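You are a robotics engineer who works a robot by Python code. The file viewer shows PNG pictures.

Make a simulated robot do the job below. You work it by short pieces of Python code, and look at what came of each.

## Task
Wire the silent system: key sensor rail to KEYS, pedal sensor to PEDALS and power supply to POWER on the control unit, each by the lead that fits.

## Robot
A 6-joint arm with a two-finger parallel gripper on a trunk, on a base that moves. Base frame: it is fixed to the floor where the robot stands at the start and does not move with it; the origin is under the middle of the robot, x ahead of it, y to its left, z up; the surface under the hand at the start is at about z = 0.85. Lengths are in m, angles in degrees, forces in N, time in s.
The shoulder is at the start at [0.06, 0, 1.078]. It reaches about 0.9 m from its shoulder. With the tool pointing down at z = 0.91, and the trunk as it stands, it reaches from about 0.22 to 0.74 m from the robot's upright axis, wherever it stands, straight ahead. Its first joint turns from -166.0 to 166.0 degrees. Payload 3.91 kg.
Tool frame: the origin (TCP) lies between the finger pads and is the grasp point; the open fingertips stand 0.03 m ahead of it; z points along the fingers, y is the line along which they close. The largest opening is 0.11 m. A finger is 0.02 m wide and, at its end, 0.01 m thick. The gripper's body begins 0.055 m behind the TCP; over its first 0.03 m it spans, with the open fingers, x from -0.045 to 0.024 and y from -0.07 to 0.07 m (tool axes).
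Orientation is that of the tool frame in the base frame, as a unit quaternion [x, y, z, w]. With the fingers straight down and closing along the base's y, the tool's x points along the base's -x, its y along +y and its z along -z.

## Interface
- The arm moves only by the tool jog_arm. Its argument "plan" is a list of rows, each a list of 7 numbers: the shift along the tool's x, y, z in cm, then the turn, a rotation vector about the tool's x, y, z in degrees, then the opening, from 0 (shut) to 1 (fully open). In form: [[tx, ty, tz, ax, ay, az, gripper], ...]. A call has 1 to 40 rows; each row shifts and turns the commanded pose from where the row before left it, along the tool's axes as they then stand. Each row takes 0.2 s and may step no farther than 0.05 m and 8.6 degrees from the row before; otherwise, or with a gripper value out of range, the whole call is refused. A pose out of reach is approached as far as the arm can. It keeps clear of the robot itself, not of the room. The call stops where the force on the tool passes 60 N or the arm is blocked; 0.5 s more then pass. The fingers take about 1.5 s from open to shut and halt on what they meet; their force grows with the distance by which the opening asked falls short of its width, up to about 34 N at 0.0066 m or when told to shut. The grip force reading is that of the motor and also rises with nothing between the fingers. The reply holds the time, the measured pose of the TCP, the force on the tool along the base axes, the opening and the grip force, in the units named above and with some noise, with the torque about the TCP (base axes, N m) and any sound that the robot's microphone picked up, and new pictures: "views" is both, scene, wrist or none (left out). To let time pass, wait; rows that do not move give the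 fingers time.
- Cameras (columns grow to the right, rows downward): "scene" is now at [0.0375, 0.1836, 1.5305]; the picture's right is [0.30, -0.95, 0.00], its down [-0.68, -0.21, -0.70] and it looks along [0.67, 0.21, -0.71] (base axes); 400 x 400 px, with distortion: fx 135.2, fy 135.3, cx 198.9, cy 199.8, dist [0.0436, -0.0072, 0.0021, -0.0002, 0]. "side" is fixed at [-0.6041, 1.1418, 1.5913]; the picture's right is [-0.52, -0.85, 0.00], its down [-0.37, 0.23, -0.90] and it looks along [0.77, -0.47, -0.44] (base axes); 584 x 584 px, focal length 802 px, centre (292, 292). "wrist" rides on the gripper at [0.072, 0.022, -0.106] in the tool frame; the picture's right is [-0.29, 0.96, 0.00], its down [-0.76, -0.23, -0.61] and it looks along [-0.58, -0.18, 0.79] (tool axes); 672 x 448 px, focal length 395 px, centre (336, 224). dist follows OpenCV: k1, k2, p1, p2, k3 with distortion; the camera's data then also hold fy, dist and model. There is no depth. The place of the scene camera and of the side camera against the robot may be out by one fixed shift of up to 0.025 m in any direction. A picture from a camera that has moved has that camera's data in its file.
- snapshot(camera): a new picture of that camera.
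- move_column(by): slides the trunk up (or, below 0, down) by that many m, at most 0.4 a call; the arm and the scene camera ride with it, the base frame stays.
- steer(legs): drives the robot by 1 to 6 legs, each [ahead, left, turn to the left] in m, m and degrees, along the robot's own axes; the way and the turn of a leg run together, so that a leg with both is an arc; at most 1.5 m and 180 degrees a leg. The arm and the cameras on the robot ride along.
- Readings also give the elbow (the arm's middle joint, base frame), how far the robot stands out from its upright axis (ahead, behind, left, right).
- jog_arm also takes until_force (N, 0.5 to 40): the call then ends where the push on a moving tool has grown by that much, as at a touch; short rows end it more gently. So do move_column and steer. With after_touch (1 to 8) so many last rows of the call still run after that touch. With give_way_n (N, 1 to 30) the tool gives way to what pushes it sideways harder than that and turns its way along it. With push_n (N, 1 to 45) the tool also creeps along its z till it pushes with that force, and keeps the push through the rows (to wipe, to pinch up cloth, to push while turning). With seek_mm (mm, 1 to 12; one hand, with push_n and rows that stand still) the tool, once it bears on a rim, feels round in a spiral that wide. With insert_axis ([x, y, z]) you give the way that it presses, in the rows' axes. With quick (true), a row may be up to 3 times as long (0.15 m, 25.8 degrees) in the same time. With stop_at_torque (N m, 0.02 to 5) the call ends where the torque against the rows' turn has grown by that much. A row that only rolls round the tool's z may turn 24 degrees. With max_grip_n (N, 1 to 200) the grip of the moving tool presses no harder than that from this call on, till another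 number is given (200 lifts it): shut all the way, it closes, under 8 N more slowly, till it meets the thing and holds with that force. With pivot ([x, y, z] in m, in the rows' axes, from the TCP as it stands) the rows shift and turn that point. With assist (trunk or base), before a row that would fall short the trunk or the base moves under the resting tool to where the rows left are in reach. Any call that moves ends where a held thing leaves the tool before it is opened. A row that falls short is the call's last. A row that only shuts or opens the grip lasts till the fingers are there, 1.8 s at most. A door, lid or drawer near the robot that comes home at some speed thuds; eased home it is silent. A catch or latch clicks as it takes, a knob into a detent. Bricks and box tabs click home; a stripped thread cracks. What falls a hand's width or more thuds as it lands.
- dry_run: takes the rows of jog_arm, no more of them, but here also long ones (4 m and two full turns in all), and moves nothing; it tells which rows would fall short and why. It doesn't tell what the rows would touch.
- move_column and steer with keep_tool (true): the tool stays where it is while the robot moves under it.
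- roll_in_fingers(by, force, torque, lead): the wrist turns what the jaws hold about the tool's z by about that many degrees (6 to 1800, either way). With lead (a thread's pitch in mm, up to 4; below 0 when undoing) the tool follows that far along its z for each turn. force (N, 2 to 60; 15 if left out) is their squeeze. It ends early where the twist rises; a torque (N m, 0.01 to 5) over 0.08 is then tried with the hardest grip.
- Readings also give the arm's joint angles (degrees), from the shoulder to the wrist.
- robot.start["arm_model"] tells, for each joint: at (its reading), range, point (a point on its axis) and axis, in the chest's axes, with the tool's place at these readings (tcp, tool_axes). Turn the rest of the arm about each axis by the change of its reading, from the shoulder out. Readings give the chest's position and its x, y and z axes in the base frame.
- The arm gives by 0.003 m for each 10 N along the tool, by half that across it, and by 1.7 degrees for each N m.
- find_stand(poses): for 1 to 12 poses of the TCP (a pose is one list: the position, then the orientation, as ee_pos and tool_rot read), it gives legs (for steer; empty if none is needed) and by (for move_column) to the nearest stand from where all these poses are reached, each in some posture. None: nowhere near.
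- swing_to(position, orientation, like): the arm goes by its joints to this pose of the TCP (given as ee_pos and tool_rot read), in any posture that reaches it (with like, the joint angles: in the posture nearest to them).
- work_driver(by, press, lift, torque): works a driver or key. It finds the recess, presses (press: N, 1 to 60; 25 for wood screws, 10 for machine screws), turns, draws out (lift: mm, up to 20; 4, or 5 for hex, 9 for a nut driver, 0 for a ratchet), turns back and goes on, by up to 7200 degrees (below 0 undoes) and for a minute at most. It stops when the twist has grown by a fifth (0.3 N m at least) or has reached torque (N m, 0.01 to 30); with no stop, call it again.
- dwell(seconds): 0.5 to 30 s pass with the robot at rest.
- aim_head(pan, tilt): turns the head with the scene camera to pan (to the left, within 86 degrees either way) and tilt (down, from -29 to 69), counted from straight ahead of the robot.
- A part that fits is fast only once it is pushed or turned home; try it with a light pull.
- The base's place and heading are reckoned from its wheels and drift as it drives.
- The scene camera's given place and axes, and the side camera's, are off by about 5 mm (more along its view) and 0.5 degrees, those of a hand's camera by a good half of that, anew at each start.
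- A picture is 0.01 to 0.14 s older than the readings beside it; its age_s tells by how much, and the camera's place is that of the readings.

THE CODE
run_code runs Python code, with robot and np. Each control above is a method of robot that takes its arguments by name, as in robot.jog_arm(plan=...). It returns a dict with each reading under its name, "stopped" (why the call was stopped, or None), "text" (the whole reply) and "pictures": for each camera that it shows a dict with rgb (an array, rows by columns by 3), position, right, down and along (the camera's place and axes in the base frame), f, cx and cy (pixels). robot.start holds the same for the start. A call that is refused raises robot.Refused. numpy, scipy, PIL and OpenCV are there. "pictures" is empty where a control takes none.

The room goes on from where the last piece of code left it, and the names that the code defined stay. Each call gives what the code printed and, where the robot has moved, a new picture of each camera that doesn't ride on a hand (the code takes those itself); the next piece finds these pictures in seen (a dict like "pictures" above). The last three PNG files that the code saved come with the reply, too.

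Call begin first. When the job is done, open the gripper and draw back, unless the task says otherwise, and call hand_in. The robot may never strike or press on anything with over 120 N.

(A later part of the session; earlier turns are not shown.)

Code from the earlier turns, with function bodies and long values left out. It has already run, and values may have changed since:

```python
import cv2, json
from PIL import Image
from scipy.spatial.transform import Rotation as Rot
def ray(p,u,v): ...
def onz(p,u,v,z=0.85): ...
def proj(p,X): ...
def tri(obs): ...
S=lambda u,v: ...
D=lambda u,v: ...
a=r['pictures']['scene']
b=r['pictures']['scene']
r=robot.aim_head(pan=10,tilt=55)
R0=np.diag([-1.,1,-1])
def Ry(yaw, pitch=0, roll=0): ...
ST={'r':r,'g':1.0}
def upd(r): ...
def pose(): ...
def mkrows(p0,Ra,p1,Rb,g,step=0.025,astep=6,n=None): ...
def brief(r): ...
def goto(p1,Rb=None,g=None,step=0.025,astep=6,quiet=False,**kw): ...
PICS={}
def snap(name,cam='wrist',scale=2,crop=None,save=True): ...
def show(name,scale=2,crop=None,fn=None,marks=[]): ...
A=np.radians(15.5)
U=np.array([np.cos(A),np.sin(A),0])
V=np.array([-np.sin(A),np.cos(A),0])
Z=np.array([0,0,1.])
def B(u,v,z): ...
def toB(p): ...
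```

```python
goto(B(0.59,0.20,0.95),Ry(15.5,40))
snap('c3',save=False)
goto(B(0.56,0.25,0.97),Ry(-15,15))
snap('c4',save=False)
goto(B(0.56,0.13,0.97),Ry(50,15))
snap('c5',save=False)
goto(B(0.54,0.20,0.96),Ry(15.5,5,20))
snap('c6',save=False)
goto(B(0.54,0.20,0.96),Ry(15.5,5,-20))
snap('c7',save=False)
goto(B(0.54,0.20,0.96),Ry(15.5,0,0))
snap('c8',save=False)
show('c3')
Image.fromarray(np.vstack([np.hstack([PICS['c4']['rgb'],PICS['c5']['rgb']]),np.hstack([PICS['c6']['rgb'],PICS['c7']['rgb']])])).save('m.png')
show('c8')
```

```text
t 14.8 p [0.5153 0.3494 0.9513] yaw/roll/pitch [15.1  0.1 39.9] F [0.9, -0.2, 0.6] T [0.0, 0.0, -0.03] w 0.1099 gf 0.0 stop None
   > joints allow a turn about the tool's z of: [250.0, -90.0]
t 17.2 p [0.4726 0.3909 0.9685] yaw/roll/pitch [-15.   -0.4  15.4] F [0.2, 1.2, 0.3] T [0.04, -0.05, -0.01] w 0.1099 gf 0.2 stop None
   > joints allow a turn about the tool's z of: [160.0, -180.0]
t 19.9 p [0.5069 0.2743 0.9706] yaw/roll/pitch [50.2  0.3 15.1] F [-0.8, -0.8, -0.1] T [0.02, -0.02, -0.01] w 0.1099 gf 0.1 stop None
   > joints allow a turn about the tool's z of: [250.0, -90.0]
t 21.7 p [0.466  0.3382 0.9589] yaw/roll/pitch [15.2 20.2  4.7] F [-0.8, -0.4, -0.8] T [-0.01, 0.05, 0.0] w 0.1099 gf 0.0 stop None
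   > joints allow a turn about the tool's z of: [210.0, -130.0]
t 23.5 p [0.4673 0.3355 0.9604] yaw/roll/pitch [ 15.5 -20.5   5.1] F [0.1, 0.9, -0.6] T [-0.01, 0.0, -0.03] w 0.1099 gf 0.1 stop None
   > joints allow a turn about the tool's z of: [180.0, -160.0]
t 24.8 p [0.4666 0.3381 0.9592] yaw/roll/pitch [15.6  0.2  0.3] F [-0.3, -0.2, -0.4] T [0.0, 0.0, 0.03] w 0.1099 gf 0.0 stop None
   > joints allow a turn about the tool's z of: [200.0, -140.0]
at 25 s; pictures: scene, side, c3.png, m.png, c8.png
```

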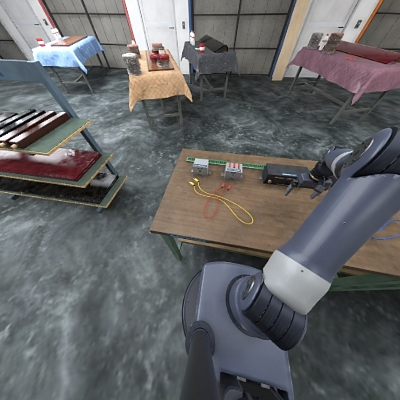

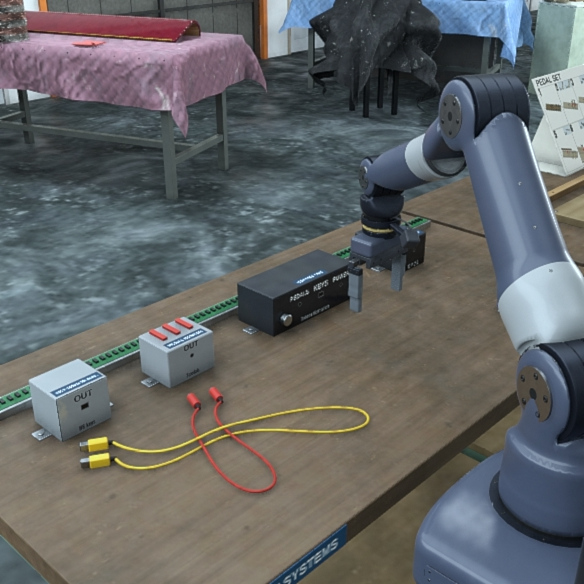

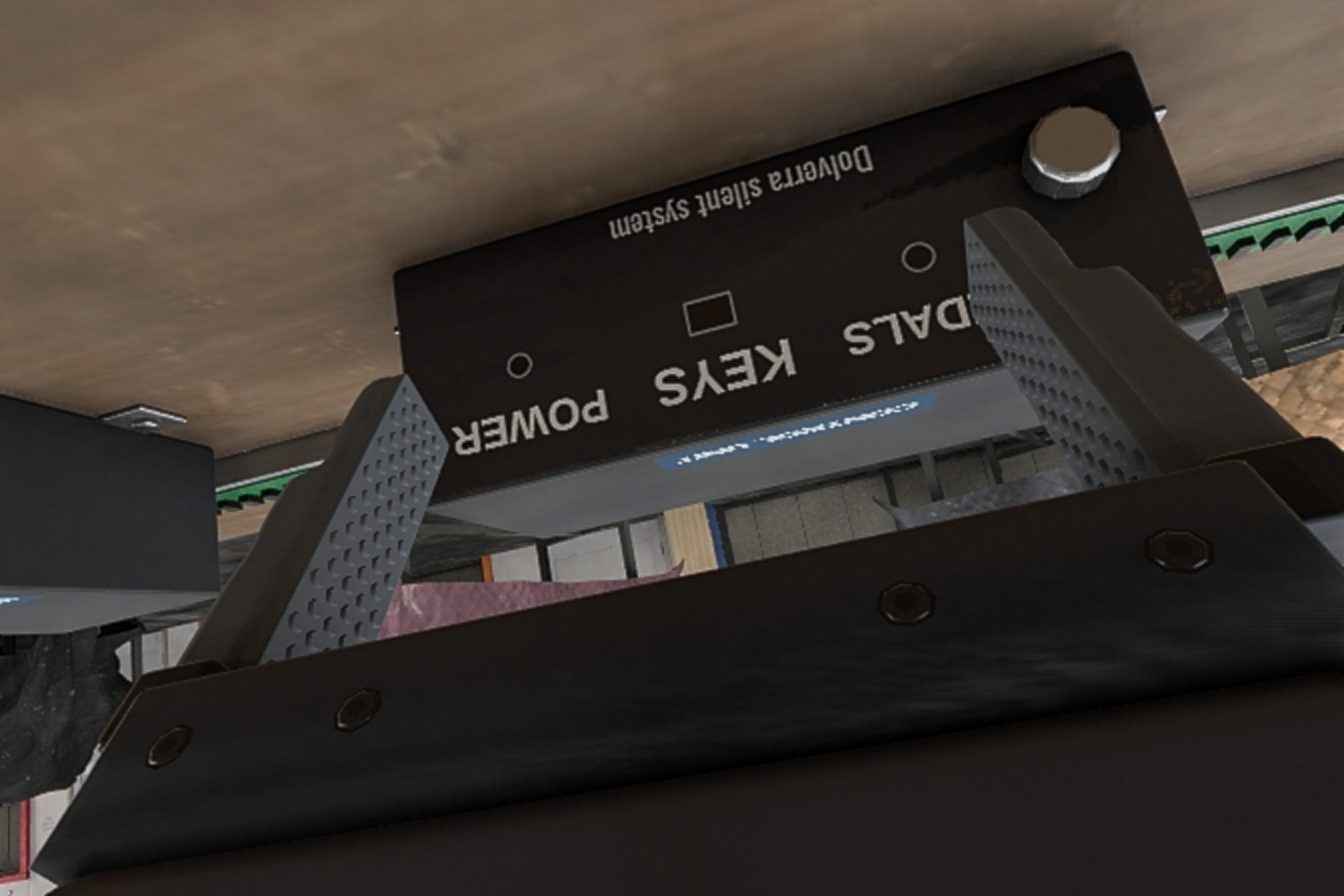

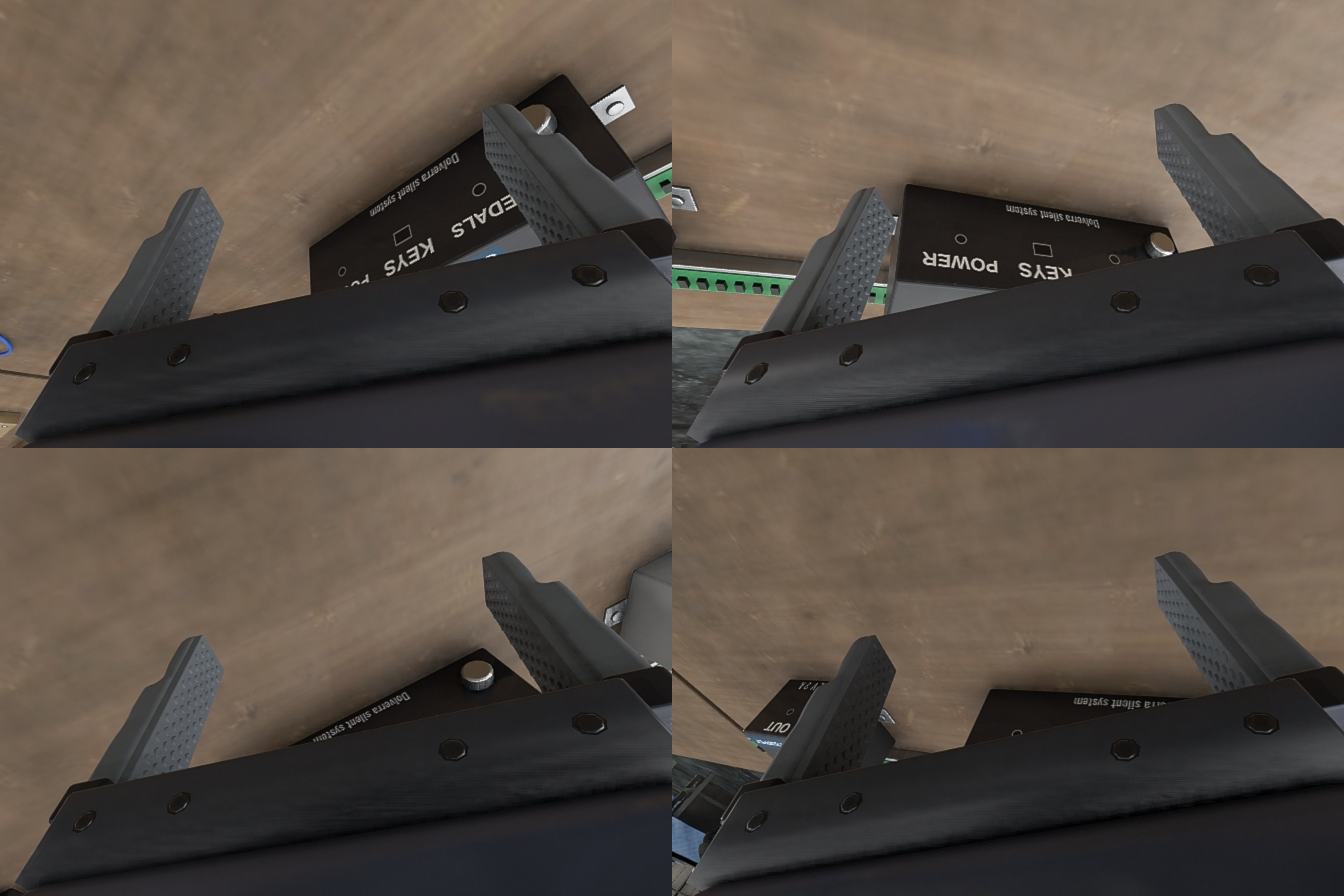

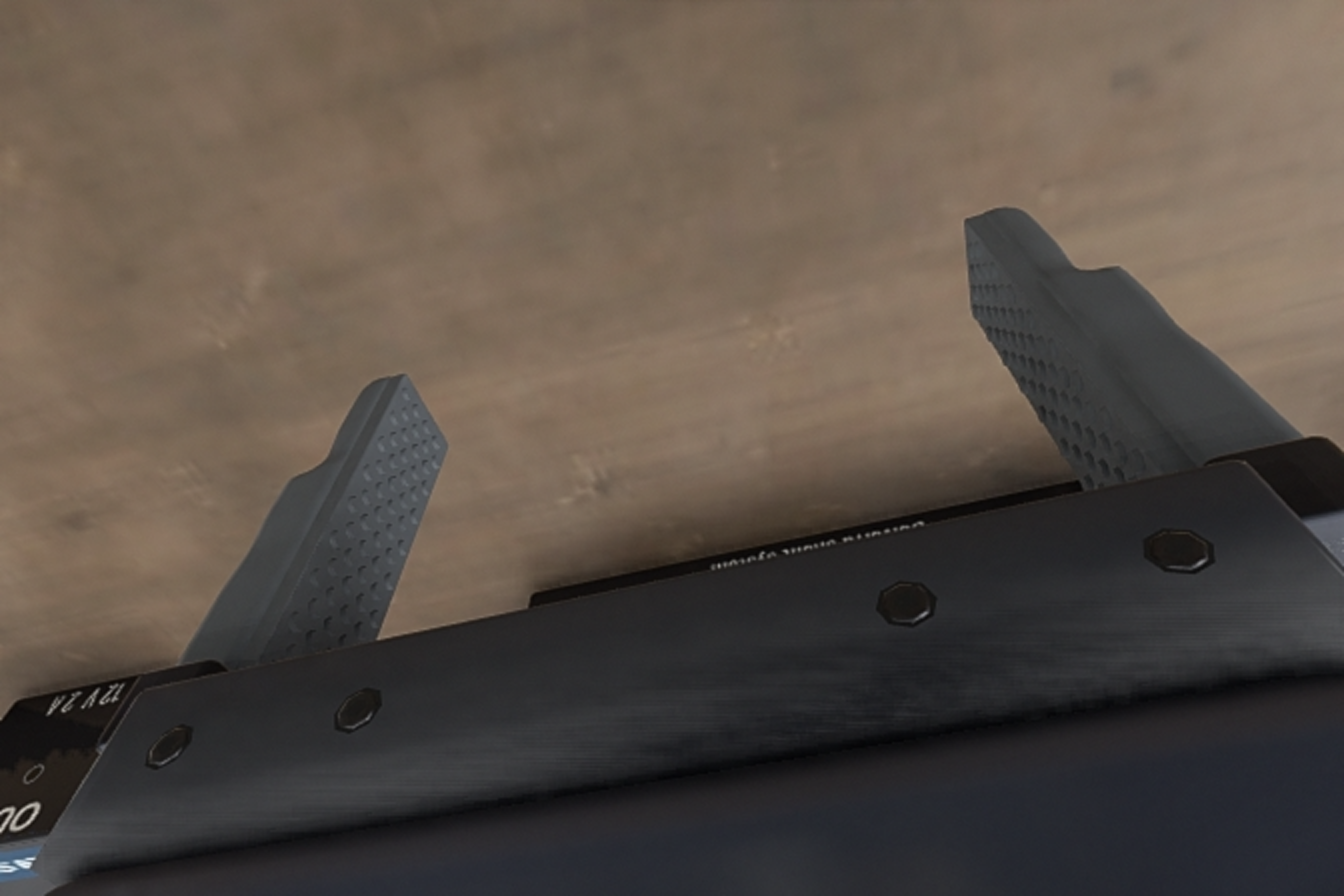

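```python
def blobc(name,u,v,rad,thr=None):
    g=PICS[name]['rgb'].astype(float).mean(2)
    s=6; x0=int(u-rad);y0=int(v-rad);n=int(2*rad+1)
    c=cv2.resize(g[y0:y0+n,x0:x0+n],None,fx=s,fy=s,interpolation=cv2.INTER_CUBIC)
    bg=np.median(c); 
    t=bg+0.35*(np.percentile(c,98)-bg)
    m=(c>t).astype(np.uint8)
    m=cv2.morphologyEx(m,cv2.MORPH_CLOSE,np.ones((7,7),np.uint8))
    cs,_=cv2.findContours(m,cv2.RETR_EXTERNAL,cv2.CHAIN_APPROX_NONE)
    ctr=np.array([(u-x0)*s,(v-y0)*s])
    best=None
    for k in cs:
        h=cv2.convexHull(k); M=cv2.moments(h)
        if M['m00']<200: continue
        cc=np.array([M['m10'],M['m01']])/M['m00']
        d=np.linalg.norm(cc-ctr)
        if best is None or d<best[0]: best=(d,cc,M['m00'])
    return (x0+(best[1][0]+.5)/s, y0+(best[1][1]+.5)/s)
raw={'pow':{'c1':(605/2,484/2),'c2':(571/2,569/2),'c3':(519/2,365/2),'c4':(342,272),'c5':(961-672,239)},
'key':{'c1':(757/2,449/2),'c2':(760/2,530/2),'c3':(710/2,313/2),'c4':(402,235),'c5':(1042-672,250)},
'ped':{'c1':(920/2,413/2),'c2':(965/2,487/2),'c3':(918/2,257/2),'c4':(479,190),'c5':(1114-672,259)}}
OBS={}
for k in raw:
    OBS[k]={}
    for n,(u,v) in raw[k].items():
        c=blobc(n,u,v,(17 if n in('c2','c3') else 13) if k=='key' else (11 if n in('c2','c3') else 9)); OBS[k][n]=c
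        print(k,n,(u,v),np.round(c,2))
    X,e=tri([(PICS[n],*c) for n,c in OBS[k].items()]);print(k,toB(X),e)
for n in ['c1','c2','c3','c4','c5']:
    p=PICS[n];P,R=p['pose']
    print(R.T@(p['position']-P), R.T@p['right'],R.T@p['down'],R.T@p['along'],p['age_s'])
```

```text
pow c1 (302.5, 242.0) [303.02 242.17]
pow c2 (285.5, 284.5) [286.03 284.51]
pow c3 (259.5, 182.5) [259.77 182.76]
pow c4 (342, 272) [342.16 271.51]
pow c5 (289, 239) [288.99 239.12]
pow [0.6757 0.1412 0.898 ] [0.0008, 0.0007, 0.0008, 0.0005, 0.0013]
key c1 (378.5, 224.5) [378.96 224.96]
key c2 (380.0, 265.0) [380.11 264.95]
key c3 (355.0, 156.5) [355.04 156.87]
key c4 (402, 235) [402.57 235.41]
key c5 (370, 250) [370.65 249.97]
key [0.676  0.1999 0.8981] [0.0008, 0.0011, 0.0009, 0.0005, 0.0012]
ped c1 (460.0, 206.5) [460.34 206.62]
ped c2 (482.5, 243.5) [482.69 243.58]
ped c3 (459.0, 128.5) [459.39 128.56]
ped c4 (479, 190) [479.11 189.59]
ped c5 (442, 259) [442.49 259.48]
ped [0.6764 0.2583 0.8982] [0.0008, 0.0015, 0.0009, 0.0004, 0.0012]
[ 0.0715  0.021  -0.1071] [-0.2912  0.9566  0.0014] [-0.7599 -0.2305 -0.6079] [-0.5812 -0.1781  0.794 ] 0.029
[ 0.0717  0.0205 -0.1047] [-0.2915  0.9565  0.0033] [-0.7588 -0.2291 -0.6095] [-0.5824 -0.1802  0.7927] 0.044
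[ 0.0721  0.0229 -0.1055] [-0.2909  0.9568  0.0021] [-0.7599 -0.2297 -0.6082] [-0.5814 -0.1785  0.7938] 0.025
[ 0.0717  0.0216 -0.1055] [-0.2905  0.9568 -0.0035] [-0.7585 -0.2326 -0.6088] [-0.5834 -0.1742  0.7933] 0.055
[ 0.0722  0.0234 -0.1045] [-0.2899  0.9571 -0.0003] [-0.7614 -0.2307 -0.6059] [-0.5799 -0.1754  0.7955] 0.051
at 25 s; pictures: none, as the robot has not moved
```

```python
for i in range(4):
    r=upd(robot.dwell(seconds=0.5)); q=robot.snapshot(camera='wrist'); p=q['pictures']['wrist']
    P,R=pose()
    print(r['ee_pos'],r['tool_rot'],r['wrist_force'],p['position'],R.T@(p['position']-P),R.T@p['along'])
print(q.keys())
r=upd(robot.jog_arm(plan=[[0,0,0,0,0,0,1]],views='wrist'));p=r['pictures']['wrist'];P,R=pose()
print(r['ee_pos'],r['tool_rot'],p['position'],R.T@(p['position']-P),R.T@p['along'])
```

```text
[0.4665, 0.3381, 0.959] [-0.137, 0.991, 0.002, 0.001] [-0.5, 0.7, 0.7] [0.3925 0.3394 1.0657] [ 0.0706  0.0217 -0.1068] [-0.583  -0.1773  0.7928]
[0.4665, 0.3381, 0.9591] [-0.137, 0.991, 0.002, 0.001] [0.0, 0.7, -0.8] [0.3925 0.3395 1.0657] [ 0.0706  0.0218 -0.1067] [-0.5831 -0.1775  0.7927]
[0.4665, 0.3381, 0.9591] [-0.137, 0.991, 0.002, 0.001] [-0.8, 1.5, -0.5] [0.3925 0.3395 1.0657] [ 0.0706  0.0218 -0.1067] [-0.5831 -0.1775  0.7927]
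[0.4665, 0.3381, 0.959] [-0.137, 0.991, 0.002, 0.001] [-1.0, -0.5, 0.1] [0.3925 0.3395 1.0657] [ 0.0706  0.0218 -0.1068] [-0.5831 -0.1775  0.7927]
dict_keys(['stopped', 'text', 'taken', 'pictures'])
[0.4665, 0.3381, 0.959] [-0.137, 0.991, 0.002, 0.001] [0.3925 0.3395 1.0657] [ 0.0706  0.0218 -0.1068] [-0.5831 -0.1775  0.7927]
at 27 s; pictures: scene, side
```

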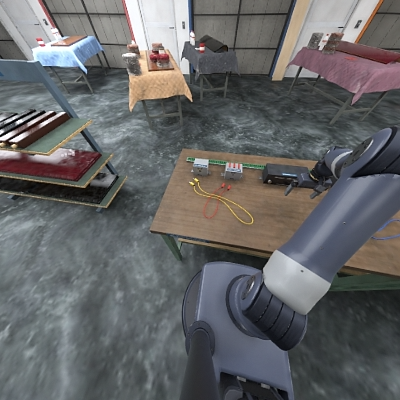

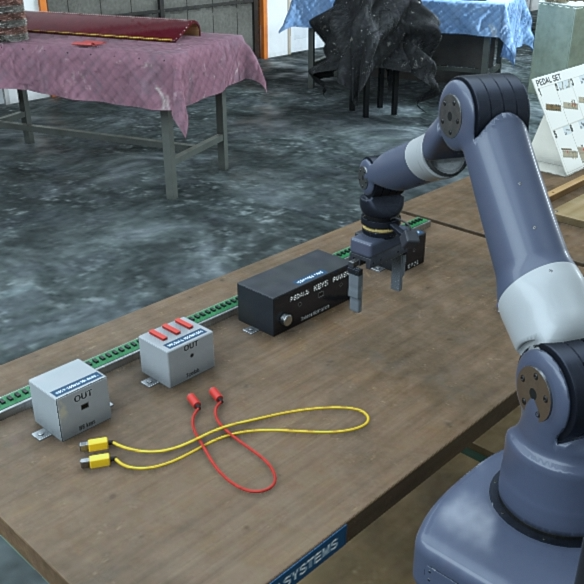

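```python
from scipy.optimize import least_squares
def camR(p): return np.array([p['right'],p['down'],p['along']]).T
def orth(M):
    u,s,vt=np.linalg.svd(M); return u@vt
names=['c1','c2','c3','c4','c5','c6','c7','c8']
Tc=np.mean([PICS[n]['pose'][1].T@(PICS[n]['position']-PICS[n]['pose'][0]) for n in names],0)
Rc=orth(np.mean([PICS[n]['pose'][1].T@camR(PICS[n]) for n in names],0))
print(Tc,Rc.T)
def mk(pos,R,f=394.8): return dict(position=pos,right=R[:,0],down=R[:,1],along=R[:,2],f=f,cx=336.,cy=224.)
def corr(p,x,mode):
    if mode==0: pos,R=p['position'],orth(camR(p))
    else: P,Q=p['pose']; pos,R=P+Q@Tc,Q@Rc
    return mk(pos+R@x[:3],R@Rot.from_rotvec(x[3:6]).as_matrix())
FT=[((0.01,-0.055,0.03),(403/2,374/2)),((-0.01,-0.055,0.03),(447/2,444/2)),((0.01,0.055,0.03),(965/2,219/2)),((-0.01,0.055,0.03),(973/2,314/2))]
for X,uv in FT: print(proj(mk(Tc,Rc),X),uv)
for mode in (0,1):
  for wf in (0,0.5):
    def res(x):
        o=[]
        for i,k in enumerate(OBS):
            for n,c in OBS[k].items(): o+=list((proj(corr(PICS[n],x,mode),x[6+3*i:9+3*i])-c)/0.4)
        c=mk(Tc+Rc@x[:3],Rc@Rot.from_rotvec(x[3:6]).as_matrix())
        for X,uv in FT: o+=list(wf*(proj(c,X)-uv))
        o+=list(x[:3]/0.003)+list(x[3:6]/0.005)
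        return np.array(o)
    x0=np.r_[np.zeros(6),B(.676,.141,.898),B(.676,.2,.898),B(.676,.258,.898)]
    s=least_squares(res,x0,x_scale=0.001)
    print(mode,wf,'rms',np.sqrt(np.mean(s.fun[:30]**2))*0.4,s.x[:3]*1000,np.degrees(s.x[3:6]),[toB(s.x[6+3*i:9+3*i]) for i in range(3)], s.fun[30:38]/max(wf,1e-9))
```

```text
[ 0.0718  0.0218 -0.1058] [[-0.2905  0.9569  0.0002]
 [-0.7598 -0.2305 -0.6079]
 [-0.5816 -0.1767  0.794 ]]
[196.614  179.0937] (201.5, 187.0)
[219.7896 217.7019] (223.5, 222.0)
[478.4059 100.1411] (482.5, 109.5)
[482.6666 149.9138] (486.5, 157.0)
0 0 rms 0.6089758603800521 [-0.2918 -1.8779 -5.3989] [-0.1856 -0.4669 -0.8229] [array([0.676 , 0.138 , 0.8966]), array([0.6763, 0.1982, 0.8956]), array([0.6766, 0.2583, 0.8947])] [ 0. -0.  0. -0. -0.  0. -0.  0.]
0 0.5 rms 0.6344041541803205 [-0.4085 -2.5666 -4.2062] [-0.2893 -0.4158 -0.7678] [array([0.6758, 0.1384, 0.8964]), array([0.6761, 0.1983, 0.8956]), array([0.6764, 0.2581, 0.8947])] [ 3.3933 -4.1607  3.1604 -1.7677 -2.2158  0.8885 -2.5401  1.2644]
1 0 rms 0.6787859479612282 [ 2.0297 -0.3161 -3.8847] [-0.2412  0.0879  0.3756] [array([0.6772, 0.143 , 0.8988]), array([0.6773, 0.2027, 0.8996]), array([0.6773, 0.2619, 0.9004])] [-0. -0. -0. -0. -0. -0. -0. -0.]
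1 0.5 rms 0.8027183802590172 [-1.6495 -2.5542 -3.6478] [-0.3559  0.507   0.3748] [array([0.6767, 0.1414, 0.8966]), array([0.6769, 0.2012, 0.8973]), array([0.677 , 0.2608, 0.898 ])] [-1.9112 -2.3357 -1.2643 -0.0451 -7.6004 -2.2592 -7.3279 -1.991 ]
at 27 s; pictures: none, as the robot has not moved
```

```python
goto(B(0.57,0.30,1.02),Ry(15.5))
goto(B(0.58,0.53,1.0),Ry(15.5)); snap('p1',save=False)
goto(B(0.58,0.60,1.0),Ry(15.5)); snap('p2',save=False)
goto(B(0.58,0.68,1.0),Ry(15.5)); snap('k0',save=False)
goto(B(0.58,0.74,1.0),Ry(15.5)); snap('k1',save=False)
goto(B(0.59,0.74,0.95),Ry(15.5,35)); snap('k2',save=False)
show('p1');show('k1');show('k2')
```

```text
t 28.5 p [0.4686 0.4419 1.021 ] yaw/roll/pitch [15.3  0.  -0. ] F [-0.2, 0.5, -0.1] T [0.04, 0.02, 0.0] w 0.1099 gf 0.1 stop None
   > joints allow a turn about the tool's z of: [190.0, -150.0]
t 31.5 p [0.4192 0.6662 0.9997] yaw/roll/pitch [15.7  0.  -0. ] F [-0.1, 0.3, 1.2] T [-0.02, -0.01, 0.0] w 0.1099 gf 0.0 stop None
   > joints allow a turn about the tool's z of: [160.0, -180.0]
t 32.5 p [0.3965 0.7325 0.9996] yaw/roll/pitch [15.7 -0.2 -0. ] F [-0.8, -0.2, 0.2] T [-0.02, -0.01, -0.03] w 0.1099 gf 0.1 stop None
   > joints allow a turn about the tool's z of: [150.0, -180.0]
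t 33.8 p [0.3785 0.8114 0.999 ] yaw/roll/pitch [15.2  0.  -0.2] F [0.3, 0.2, 0.1] T [0.01, 0.02, -0.05] w 0.1099 gf 0.0 stop None
   > joints allow a turn about the tool's z of: [150.0, -190.0]
t 34.9 p [0.3602 0.8663 1.0032] yaw/roll/pitch [15.2  0.1  0.2] F [0.1, 0.0, -0.3] T [0.02, 0.02, -0.02] w 0.1099 gf 0.0 stop None
   > joints allow a turn about the tool's z of: [140.0, -200.0]
t 36.6 p [0.3713 0.8717 0.9481] yaw/roll/pitch [15.6  0.  35. ] F [0.4, -0.1, 0.5] T [-0.03, -0.02, 0.01] w 0.1099 gf 0.1 stop None
   > joints allow a turn about the tool's z of: [100.0, -230.0]
at 37 s; pictures: scene, side, p1.png, k1.png, k2.png
```

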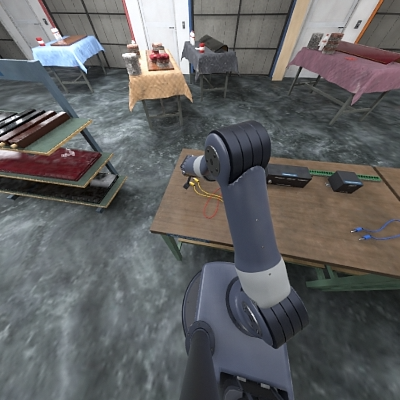

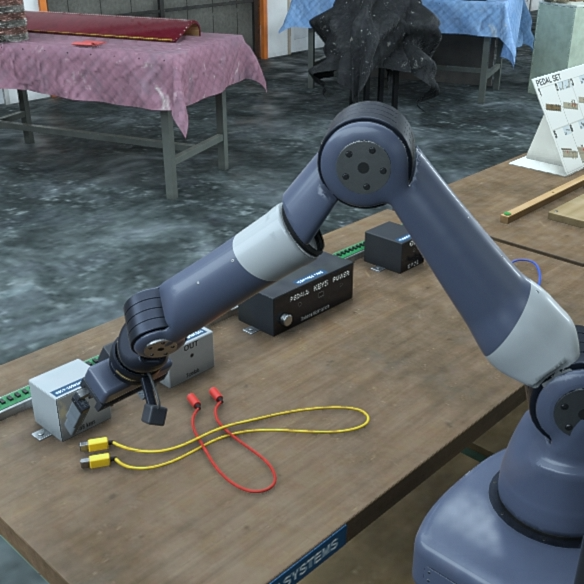

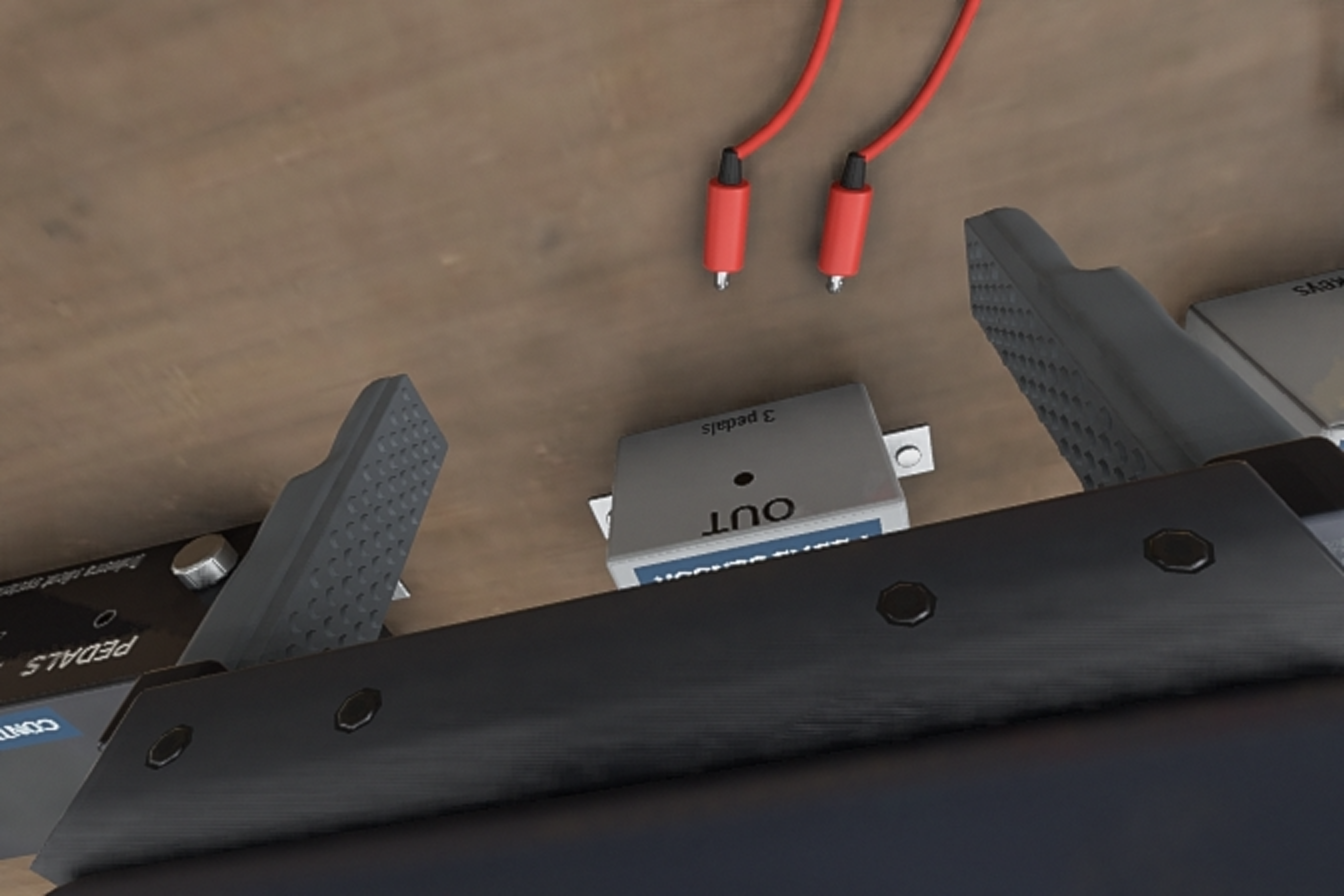

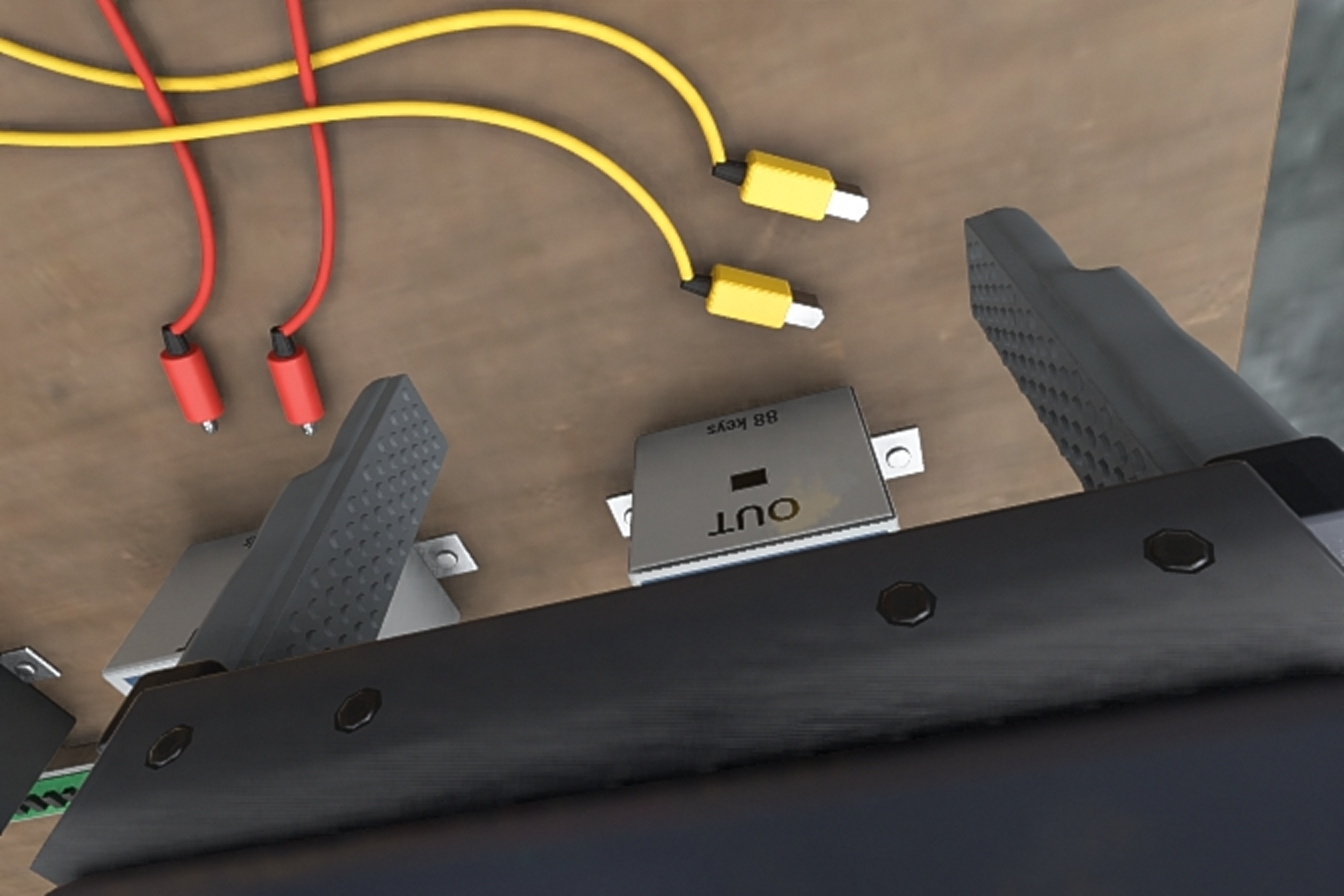

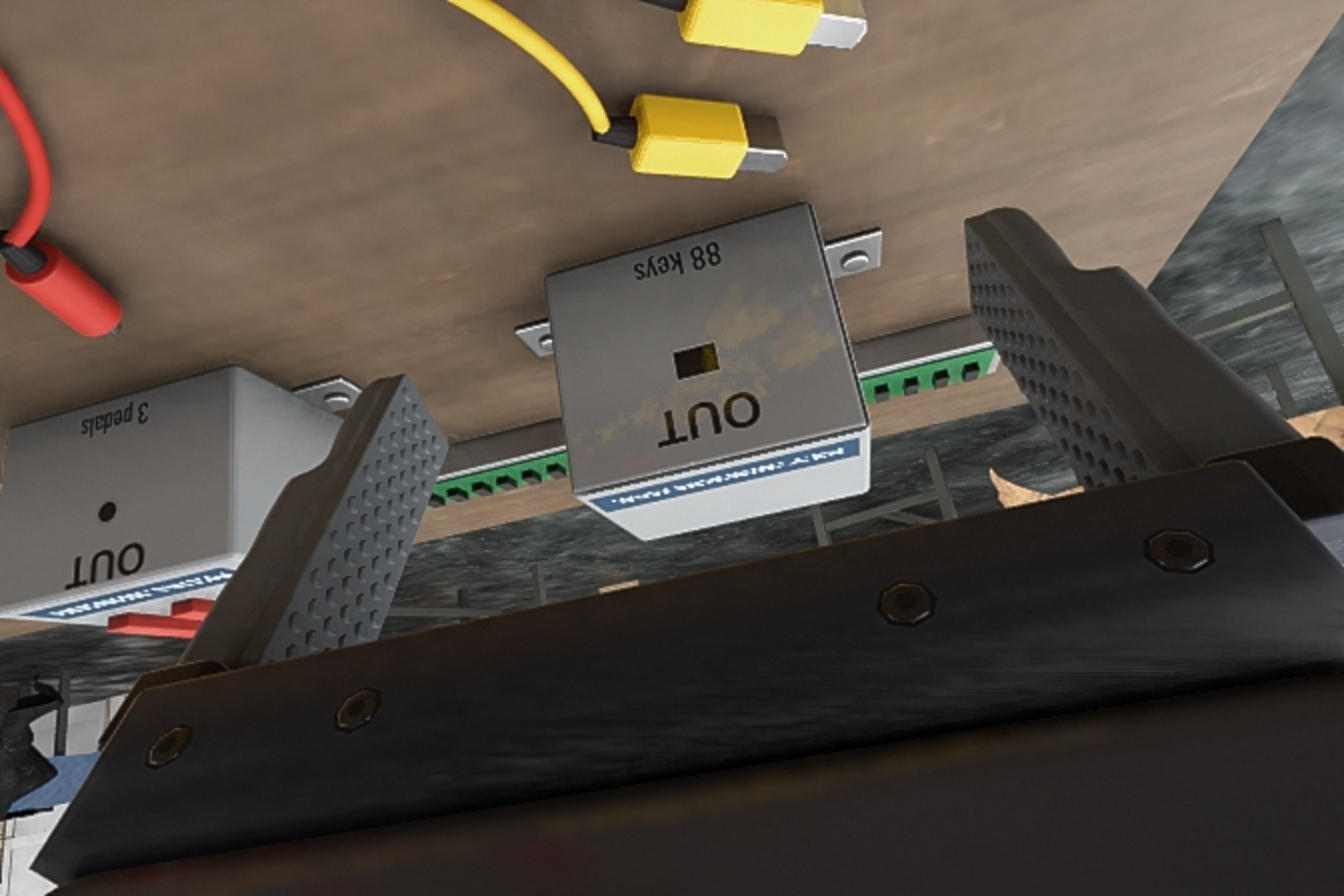

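```python
show('k2',8,(280,0,450,110),fn='z1')
show('k2',12,(320,155,380,205),fn='z2')
show('k1',8,(330,60,450,180),fn='z3')
for k,o in {'y1tip':[('k1',822/2,316/2),('k2',787/2,158/2)],'sock':[('k1',749/2,479/2),('k2',697/2,360/2)],'y1rear':[('k1',686/2,284/2),('k2',598/2,133/2)],'psock':[('p1',743/2,479/2),('k2',107/2,512/2)]}.items():
    X,e=tri([(PICS[n],u,v) for n,u,v in o]);print(k,toB(X),e)
```

```text
y1tip [0.6448 0.7725 0.8656] [0.0001, 0.0001]
sock [0.6818 0.7349 0.8973] [0.0001, 0.0001]
y1rear [0.622  0.7301 0.86  ] [0.0005, 0.0005]
psock [0.6821 0.5251 0.8965] [0.0003, 0.0003]
at 37 s; pictures: z1.png, z2.png, z3.png
```

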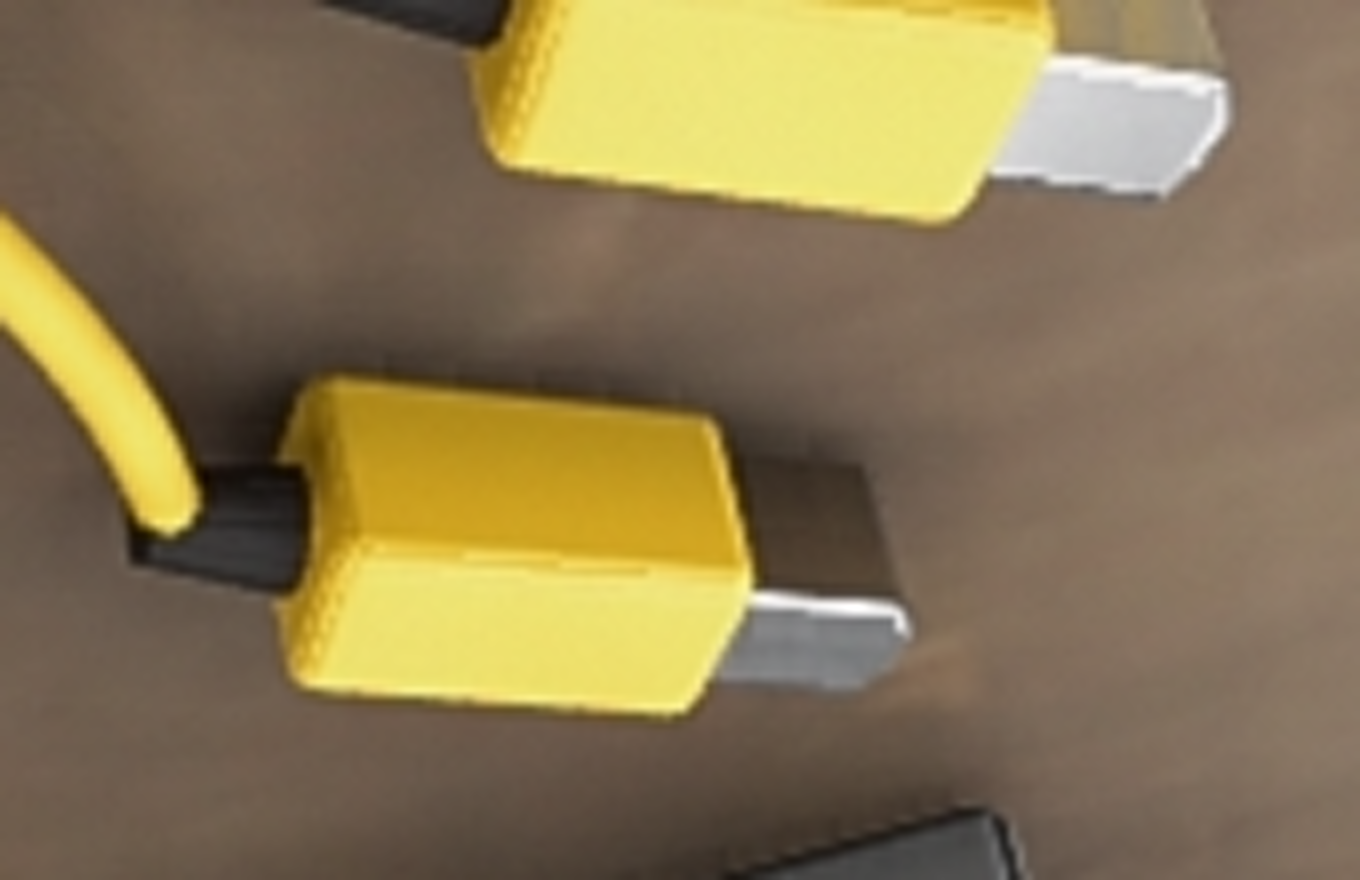

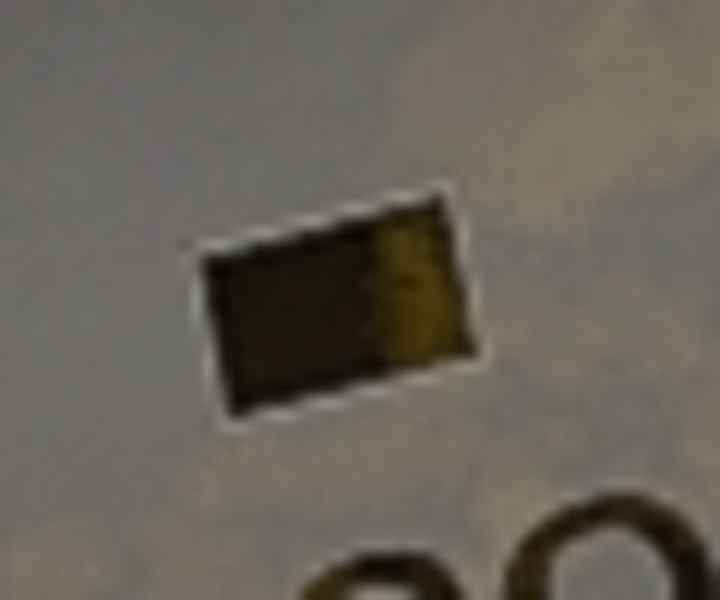

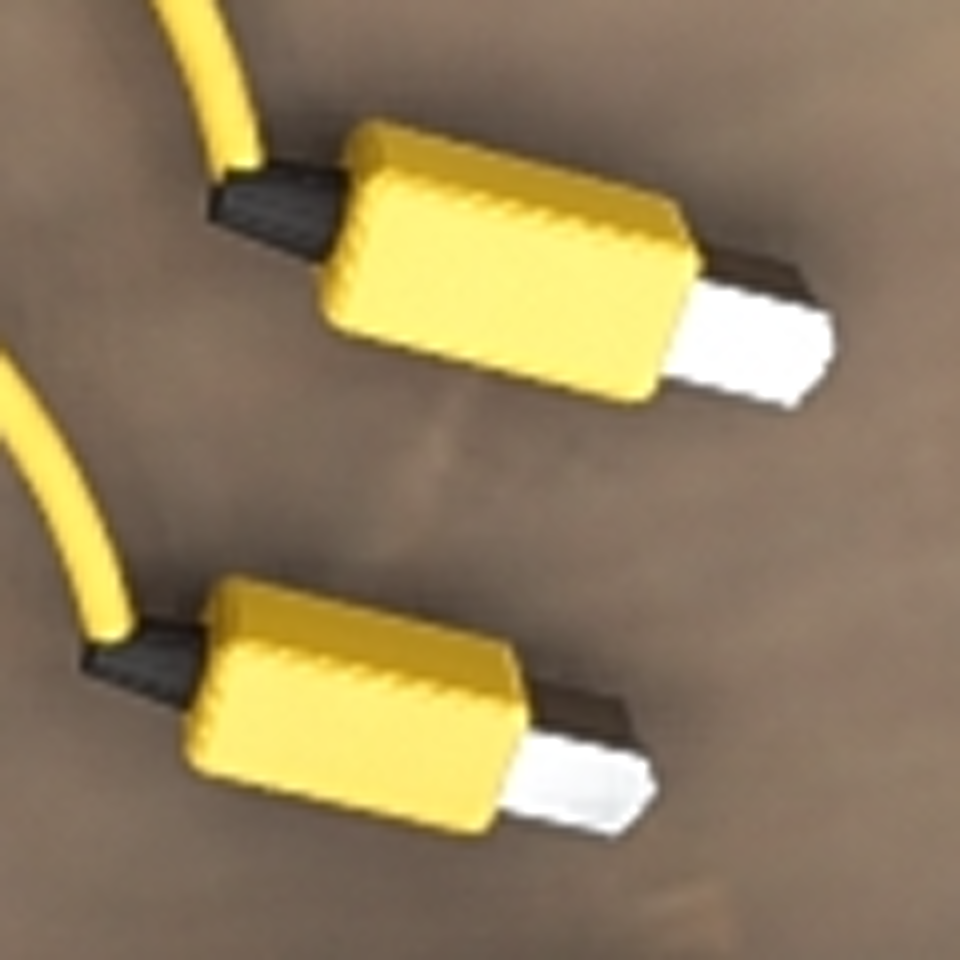

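```python
z1=lambda u,v:(280+u/8,v/8); z3=lambda u,v:(330+u/8,60+v/8)
C={}
for k,(a,b) in {'t_nb':((863,465),(620,695)),'t_nt':((903,603),(645,755)),'t_ft':((860,688),(615,835)),
 'f_nb':((715,415),(510,648)),'f_nt':((752,575),(528,712)),'f_ft':((690,714),(488,833)),'r_nb':((335,378),(228,577)),'r_nt':((365,545),(245,645)),'r_ft':((300,685),(195,770))}.items():
    X,e=tri([(PICS['k2'],*z1(*a)),(PICS['k1'],*z3(*b))]);C[k]=toB(X);print(k,toB(X),e)
def onu(p,u,v,u0):
    o,d=ray(p,u,v); return o+d*(u0-o@U)/(d@U)
for c in [(200,258),(443,195),(478,355),(230,417)]:
    print(toB(onu(PICS['k2'],320+c[0]/12,155+c[1]/12,0.6818)))
for c in [(683,303),(731,291),(737,323),(689,336)]:
    print('KEYS',toB(onu(PICS['c3'],c[0]/2,c[1]/2,0.676)))
print('pose',toB(pose()[0]))
goto(B(0.56,0.74,1.0),Ry(15.5,20))
goto(B(0.59,0.76,0.96),Ry(-50,20),astep=8); snap('y3',scale=2)
goto(B(0.60,0.755,0.92),Ry(-50,20)); snap('y4',scale=2)
print(ST['r']['joint angles'])
```

```text
t_nb [0.6416 0.7722 0.8548] [0.0, 0.0]
t_nt [0.6421 0.7726 0.8654] [0.0001, 0.0001]
t_ft [0.6487 0.7688 0.8658] [0.0001, 0.0001]
f_nb [0.6352 0.7639 0.8529] [0.0, 0.0]
f_nt [0.6351 0.7639 0.8654] [0.0001, 0.0001]
f_ft [0.6445 0.7581 0.867 ] [0.0002, 0.0002]
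r_nb [0.6209 0.7423 0.8542] [0.0002, 0.0002]
r_nt [0.6219 0.7424 0.8656] [0.0003, 0.0003]
r_ft [0.6316 0.7355 0.8662] [0.0002, 0.0002]
[0.6818 0.7283 0.8931]
[0.6818 0.7408 0.8931]
[0.6818 0.7409 0.9019]
[0.6818 0.7283 0.9018]
KEYS [0.676  0.1935 0.8934]
KEYS [0.676  0.2077 0.8938]
KEYS [0.676  0.2073 0.9036]
KEYS [0.676  0.1933 0.9036]
pose [0.5907 0.7408 0.9481]
t 37.6 p [0.3411 0.8611 1.0013] yaw/roll/pitch [15.6  0.  20. ] F [-0.7, -0.7, 0.3] T [-0.01, -0.01, -0.01] w 0.1099 gf 0.0 stop None
   > joints allow a turn about the tool's z of: [130.0, -210.0]
t 39.9 p [0.3653 0.8918 0.9592] yaw/roll/pitch [-50.3  -0.2  20.2] F [0.3, 0.0, -0.8] T [-0.01, -0.02, 0.01] w 0.1099 gf 0.1 stop None
   > joints allow a turn about the tool's z of: [60.0, -270.0]
t 40.7 p [0.3762 0.8881 0.9204] yaw/roll/pitch [-49.5  -0.   19.8] F [-0.1, -0.2, -0.1] T [0.01, 0.01, 0.0] w 0.1099 gf 0.1 stop None
   > joints allow a turn about the tool's z of: [60.0, -270.0]
[-35.2, 66.3, 0.0, 42.5, -20.1, 75.4, 105.6]
at 41 s; pictures: scene, side, y3.png, y4.png
```

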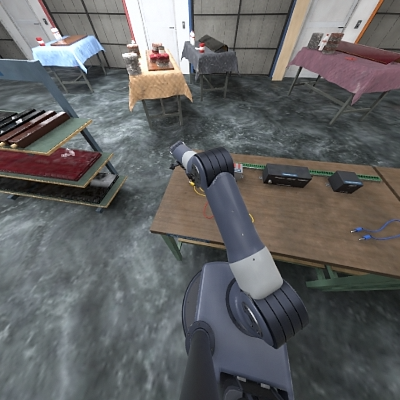

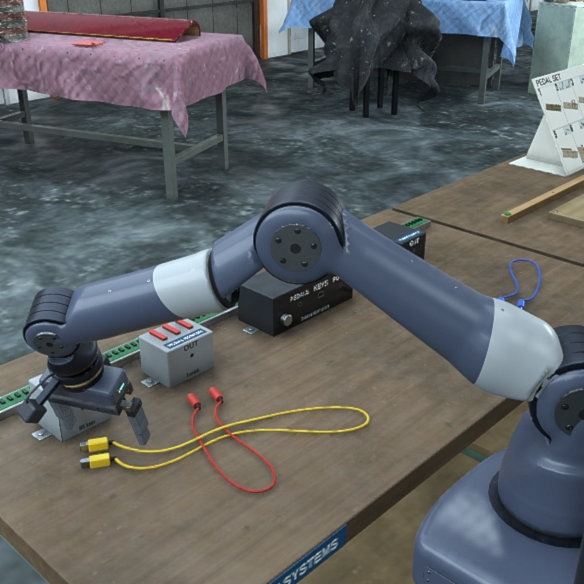

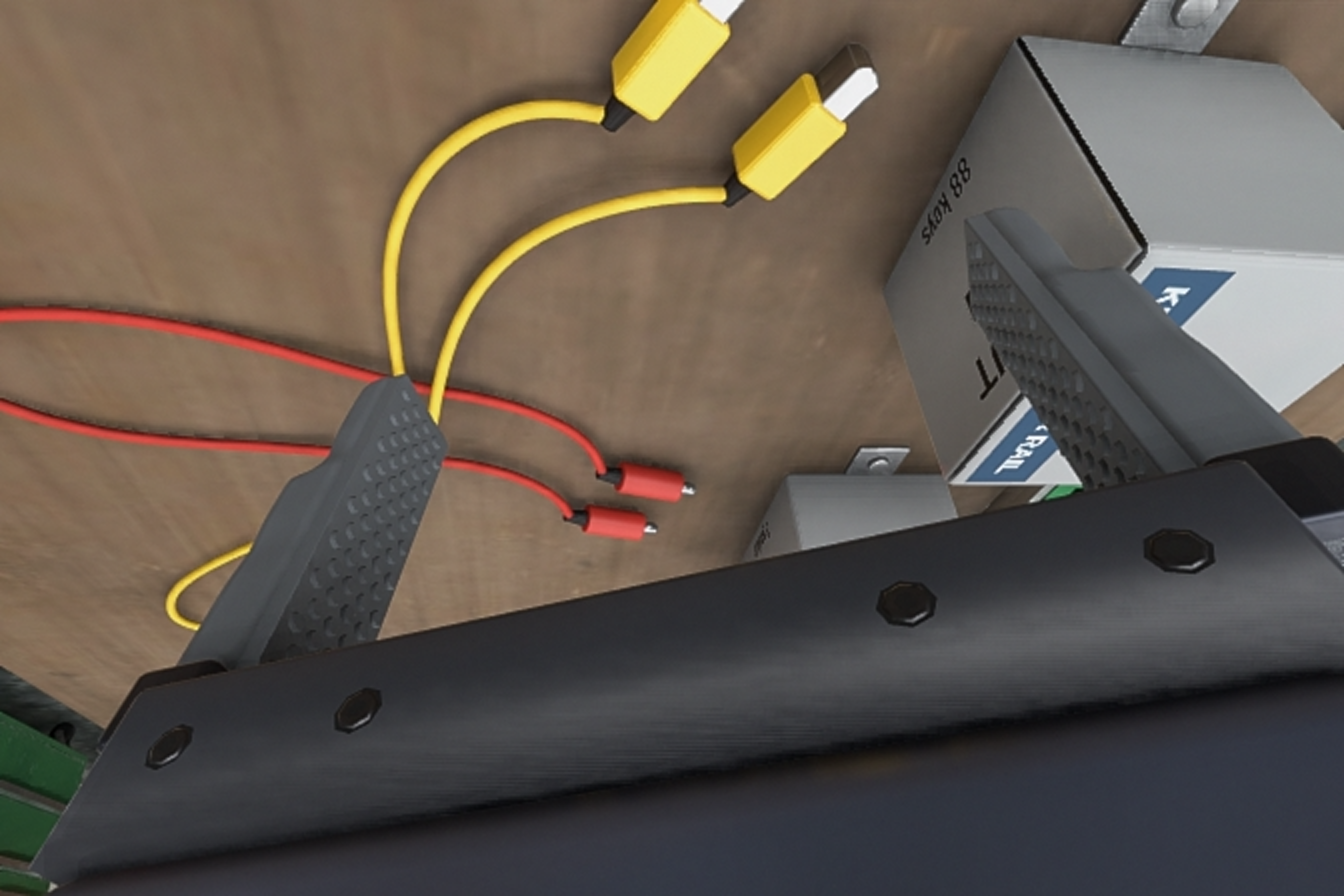

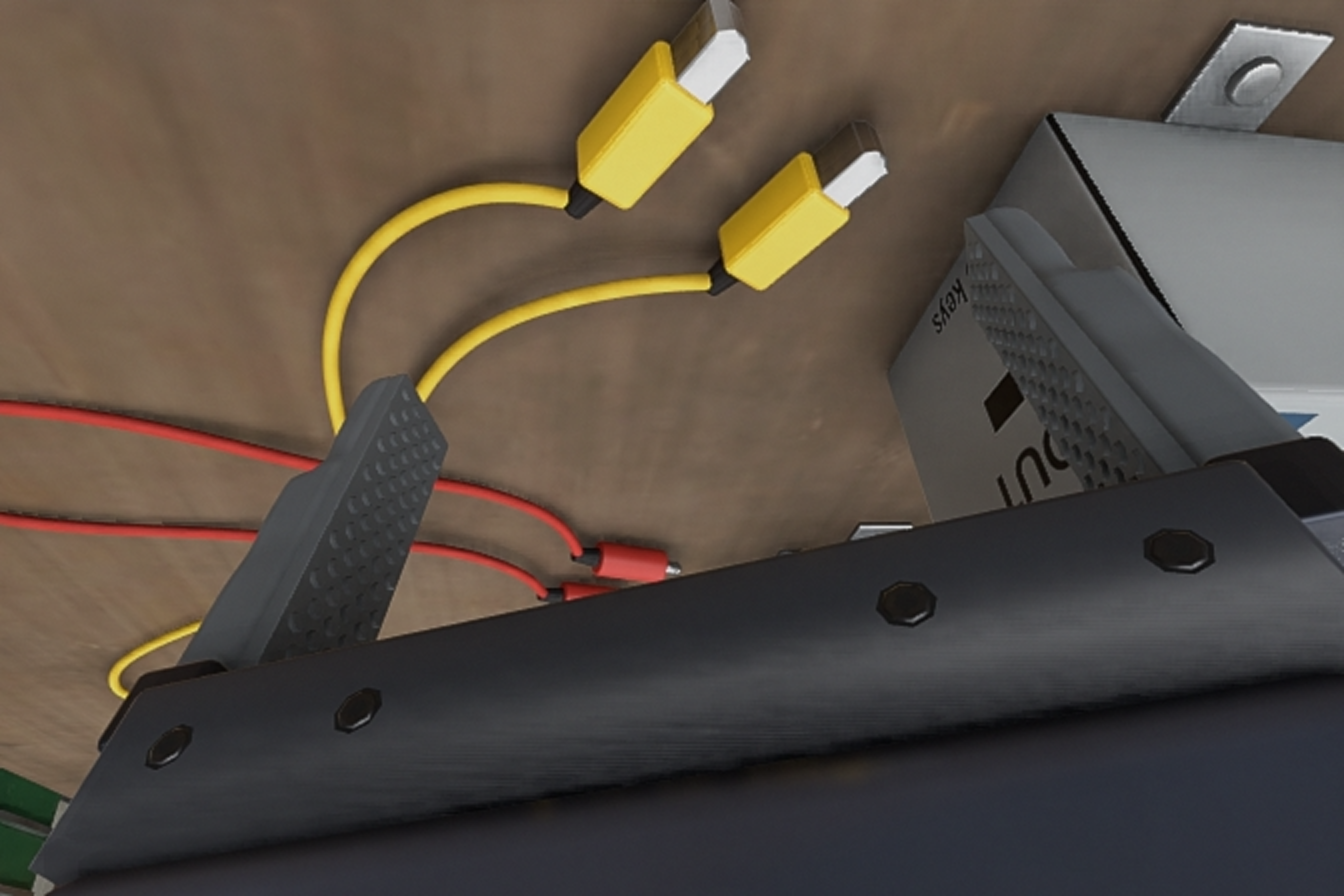

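```python
goto(B(0.58,0.80,0.93),Ry(-50,20)); snap('y5',save=False)
show('y4',7,(270,0,460,160),fn='z1')
show('y5',7,(270,20,460,190),fn='z2')
```

```text
t 41.6 p [0.3443 0.9243 0.9312] yaw/roll/pitch [-49.9   0.3  19.9] F [-1.1, 0.0, -0.4] T [-0.01, 0.0, -0.01] w 0.1099 gf 0.0 stop None
   > joints allow a turn about the tool's z of: [60.0, -280.0]
at 42 s; pictures: scene, side, z1.png, z2.png
```

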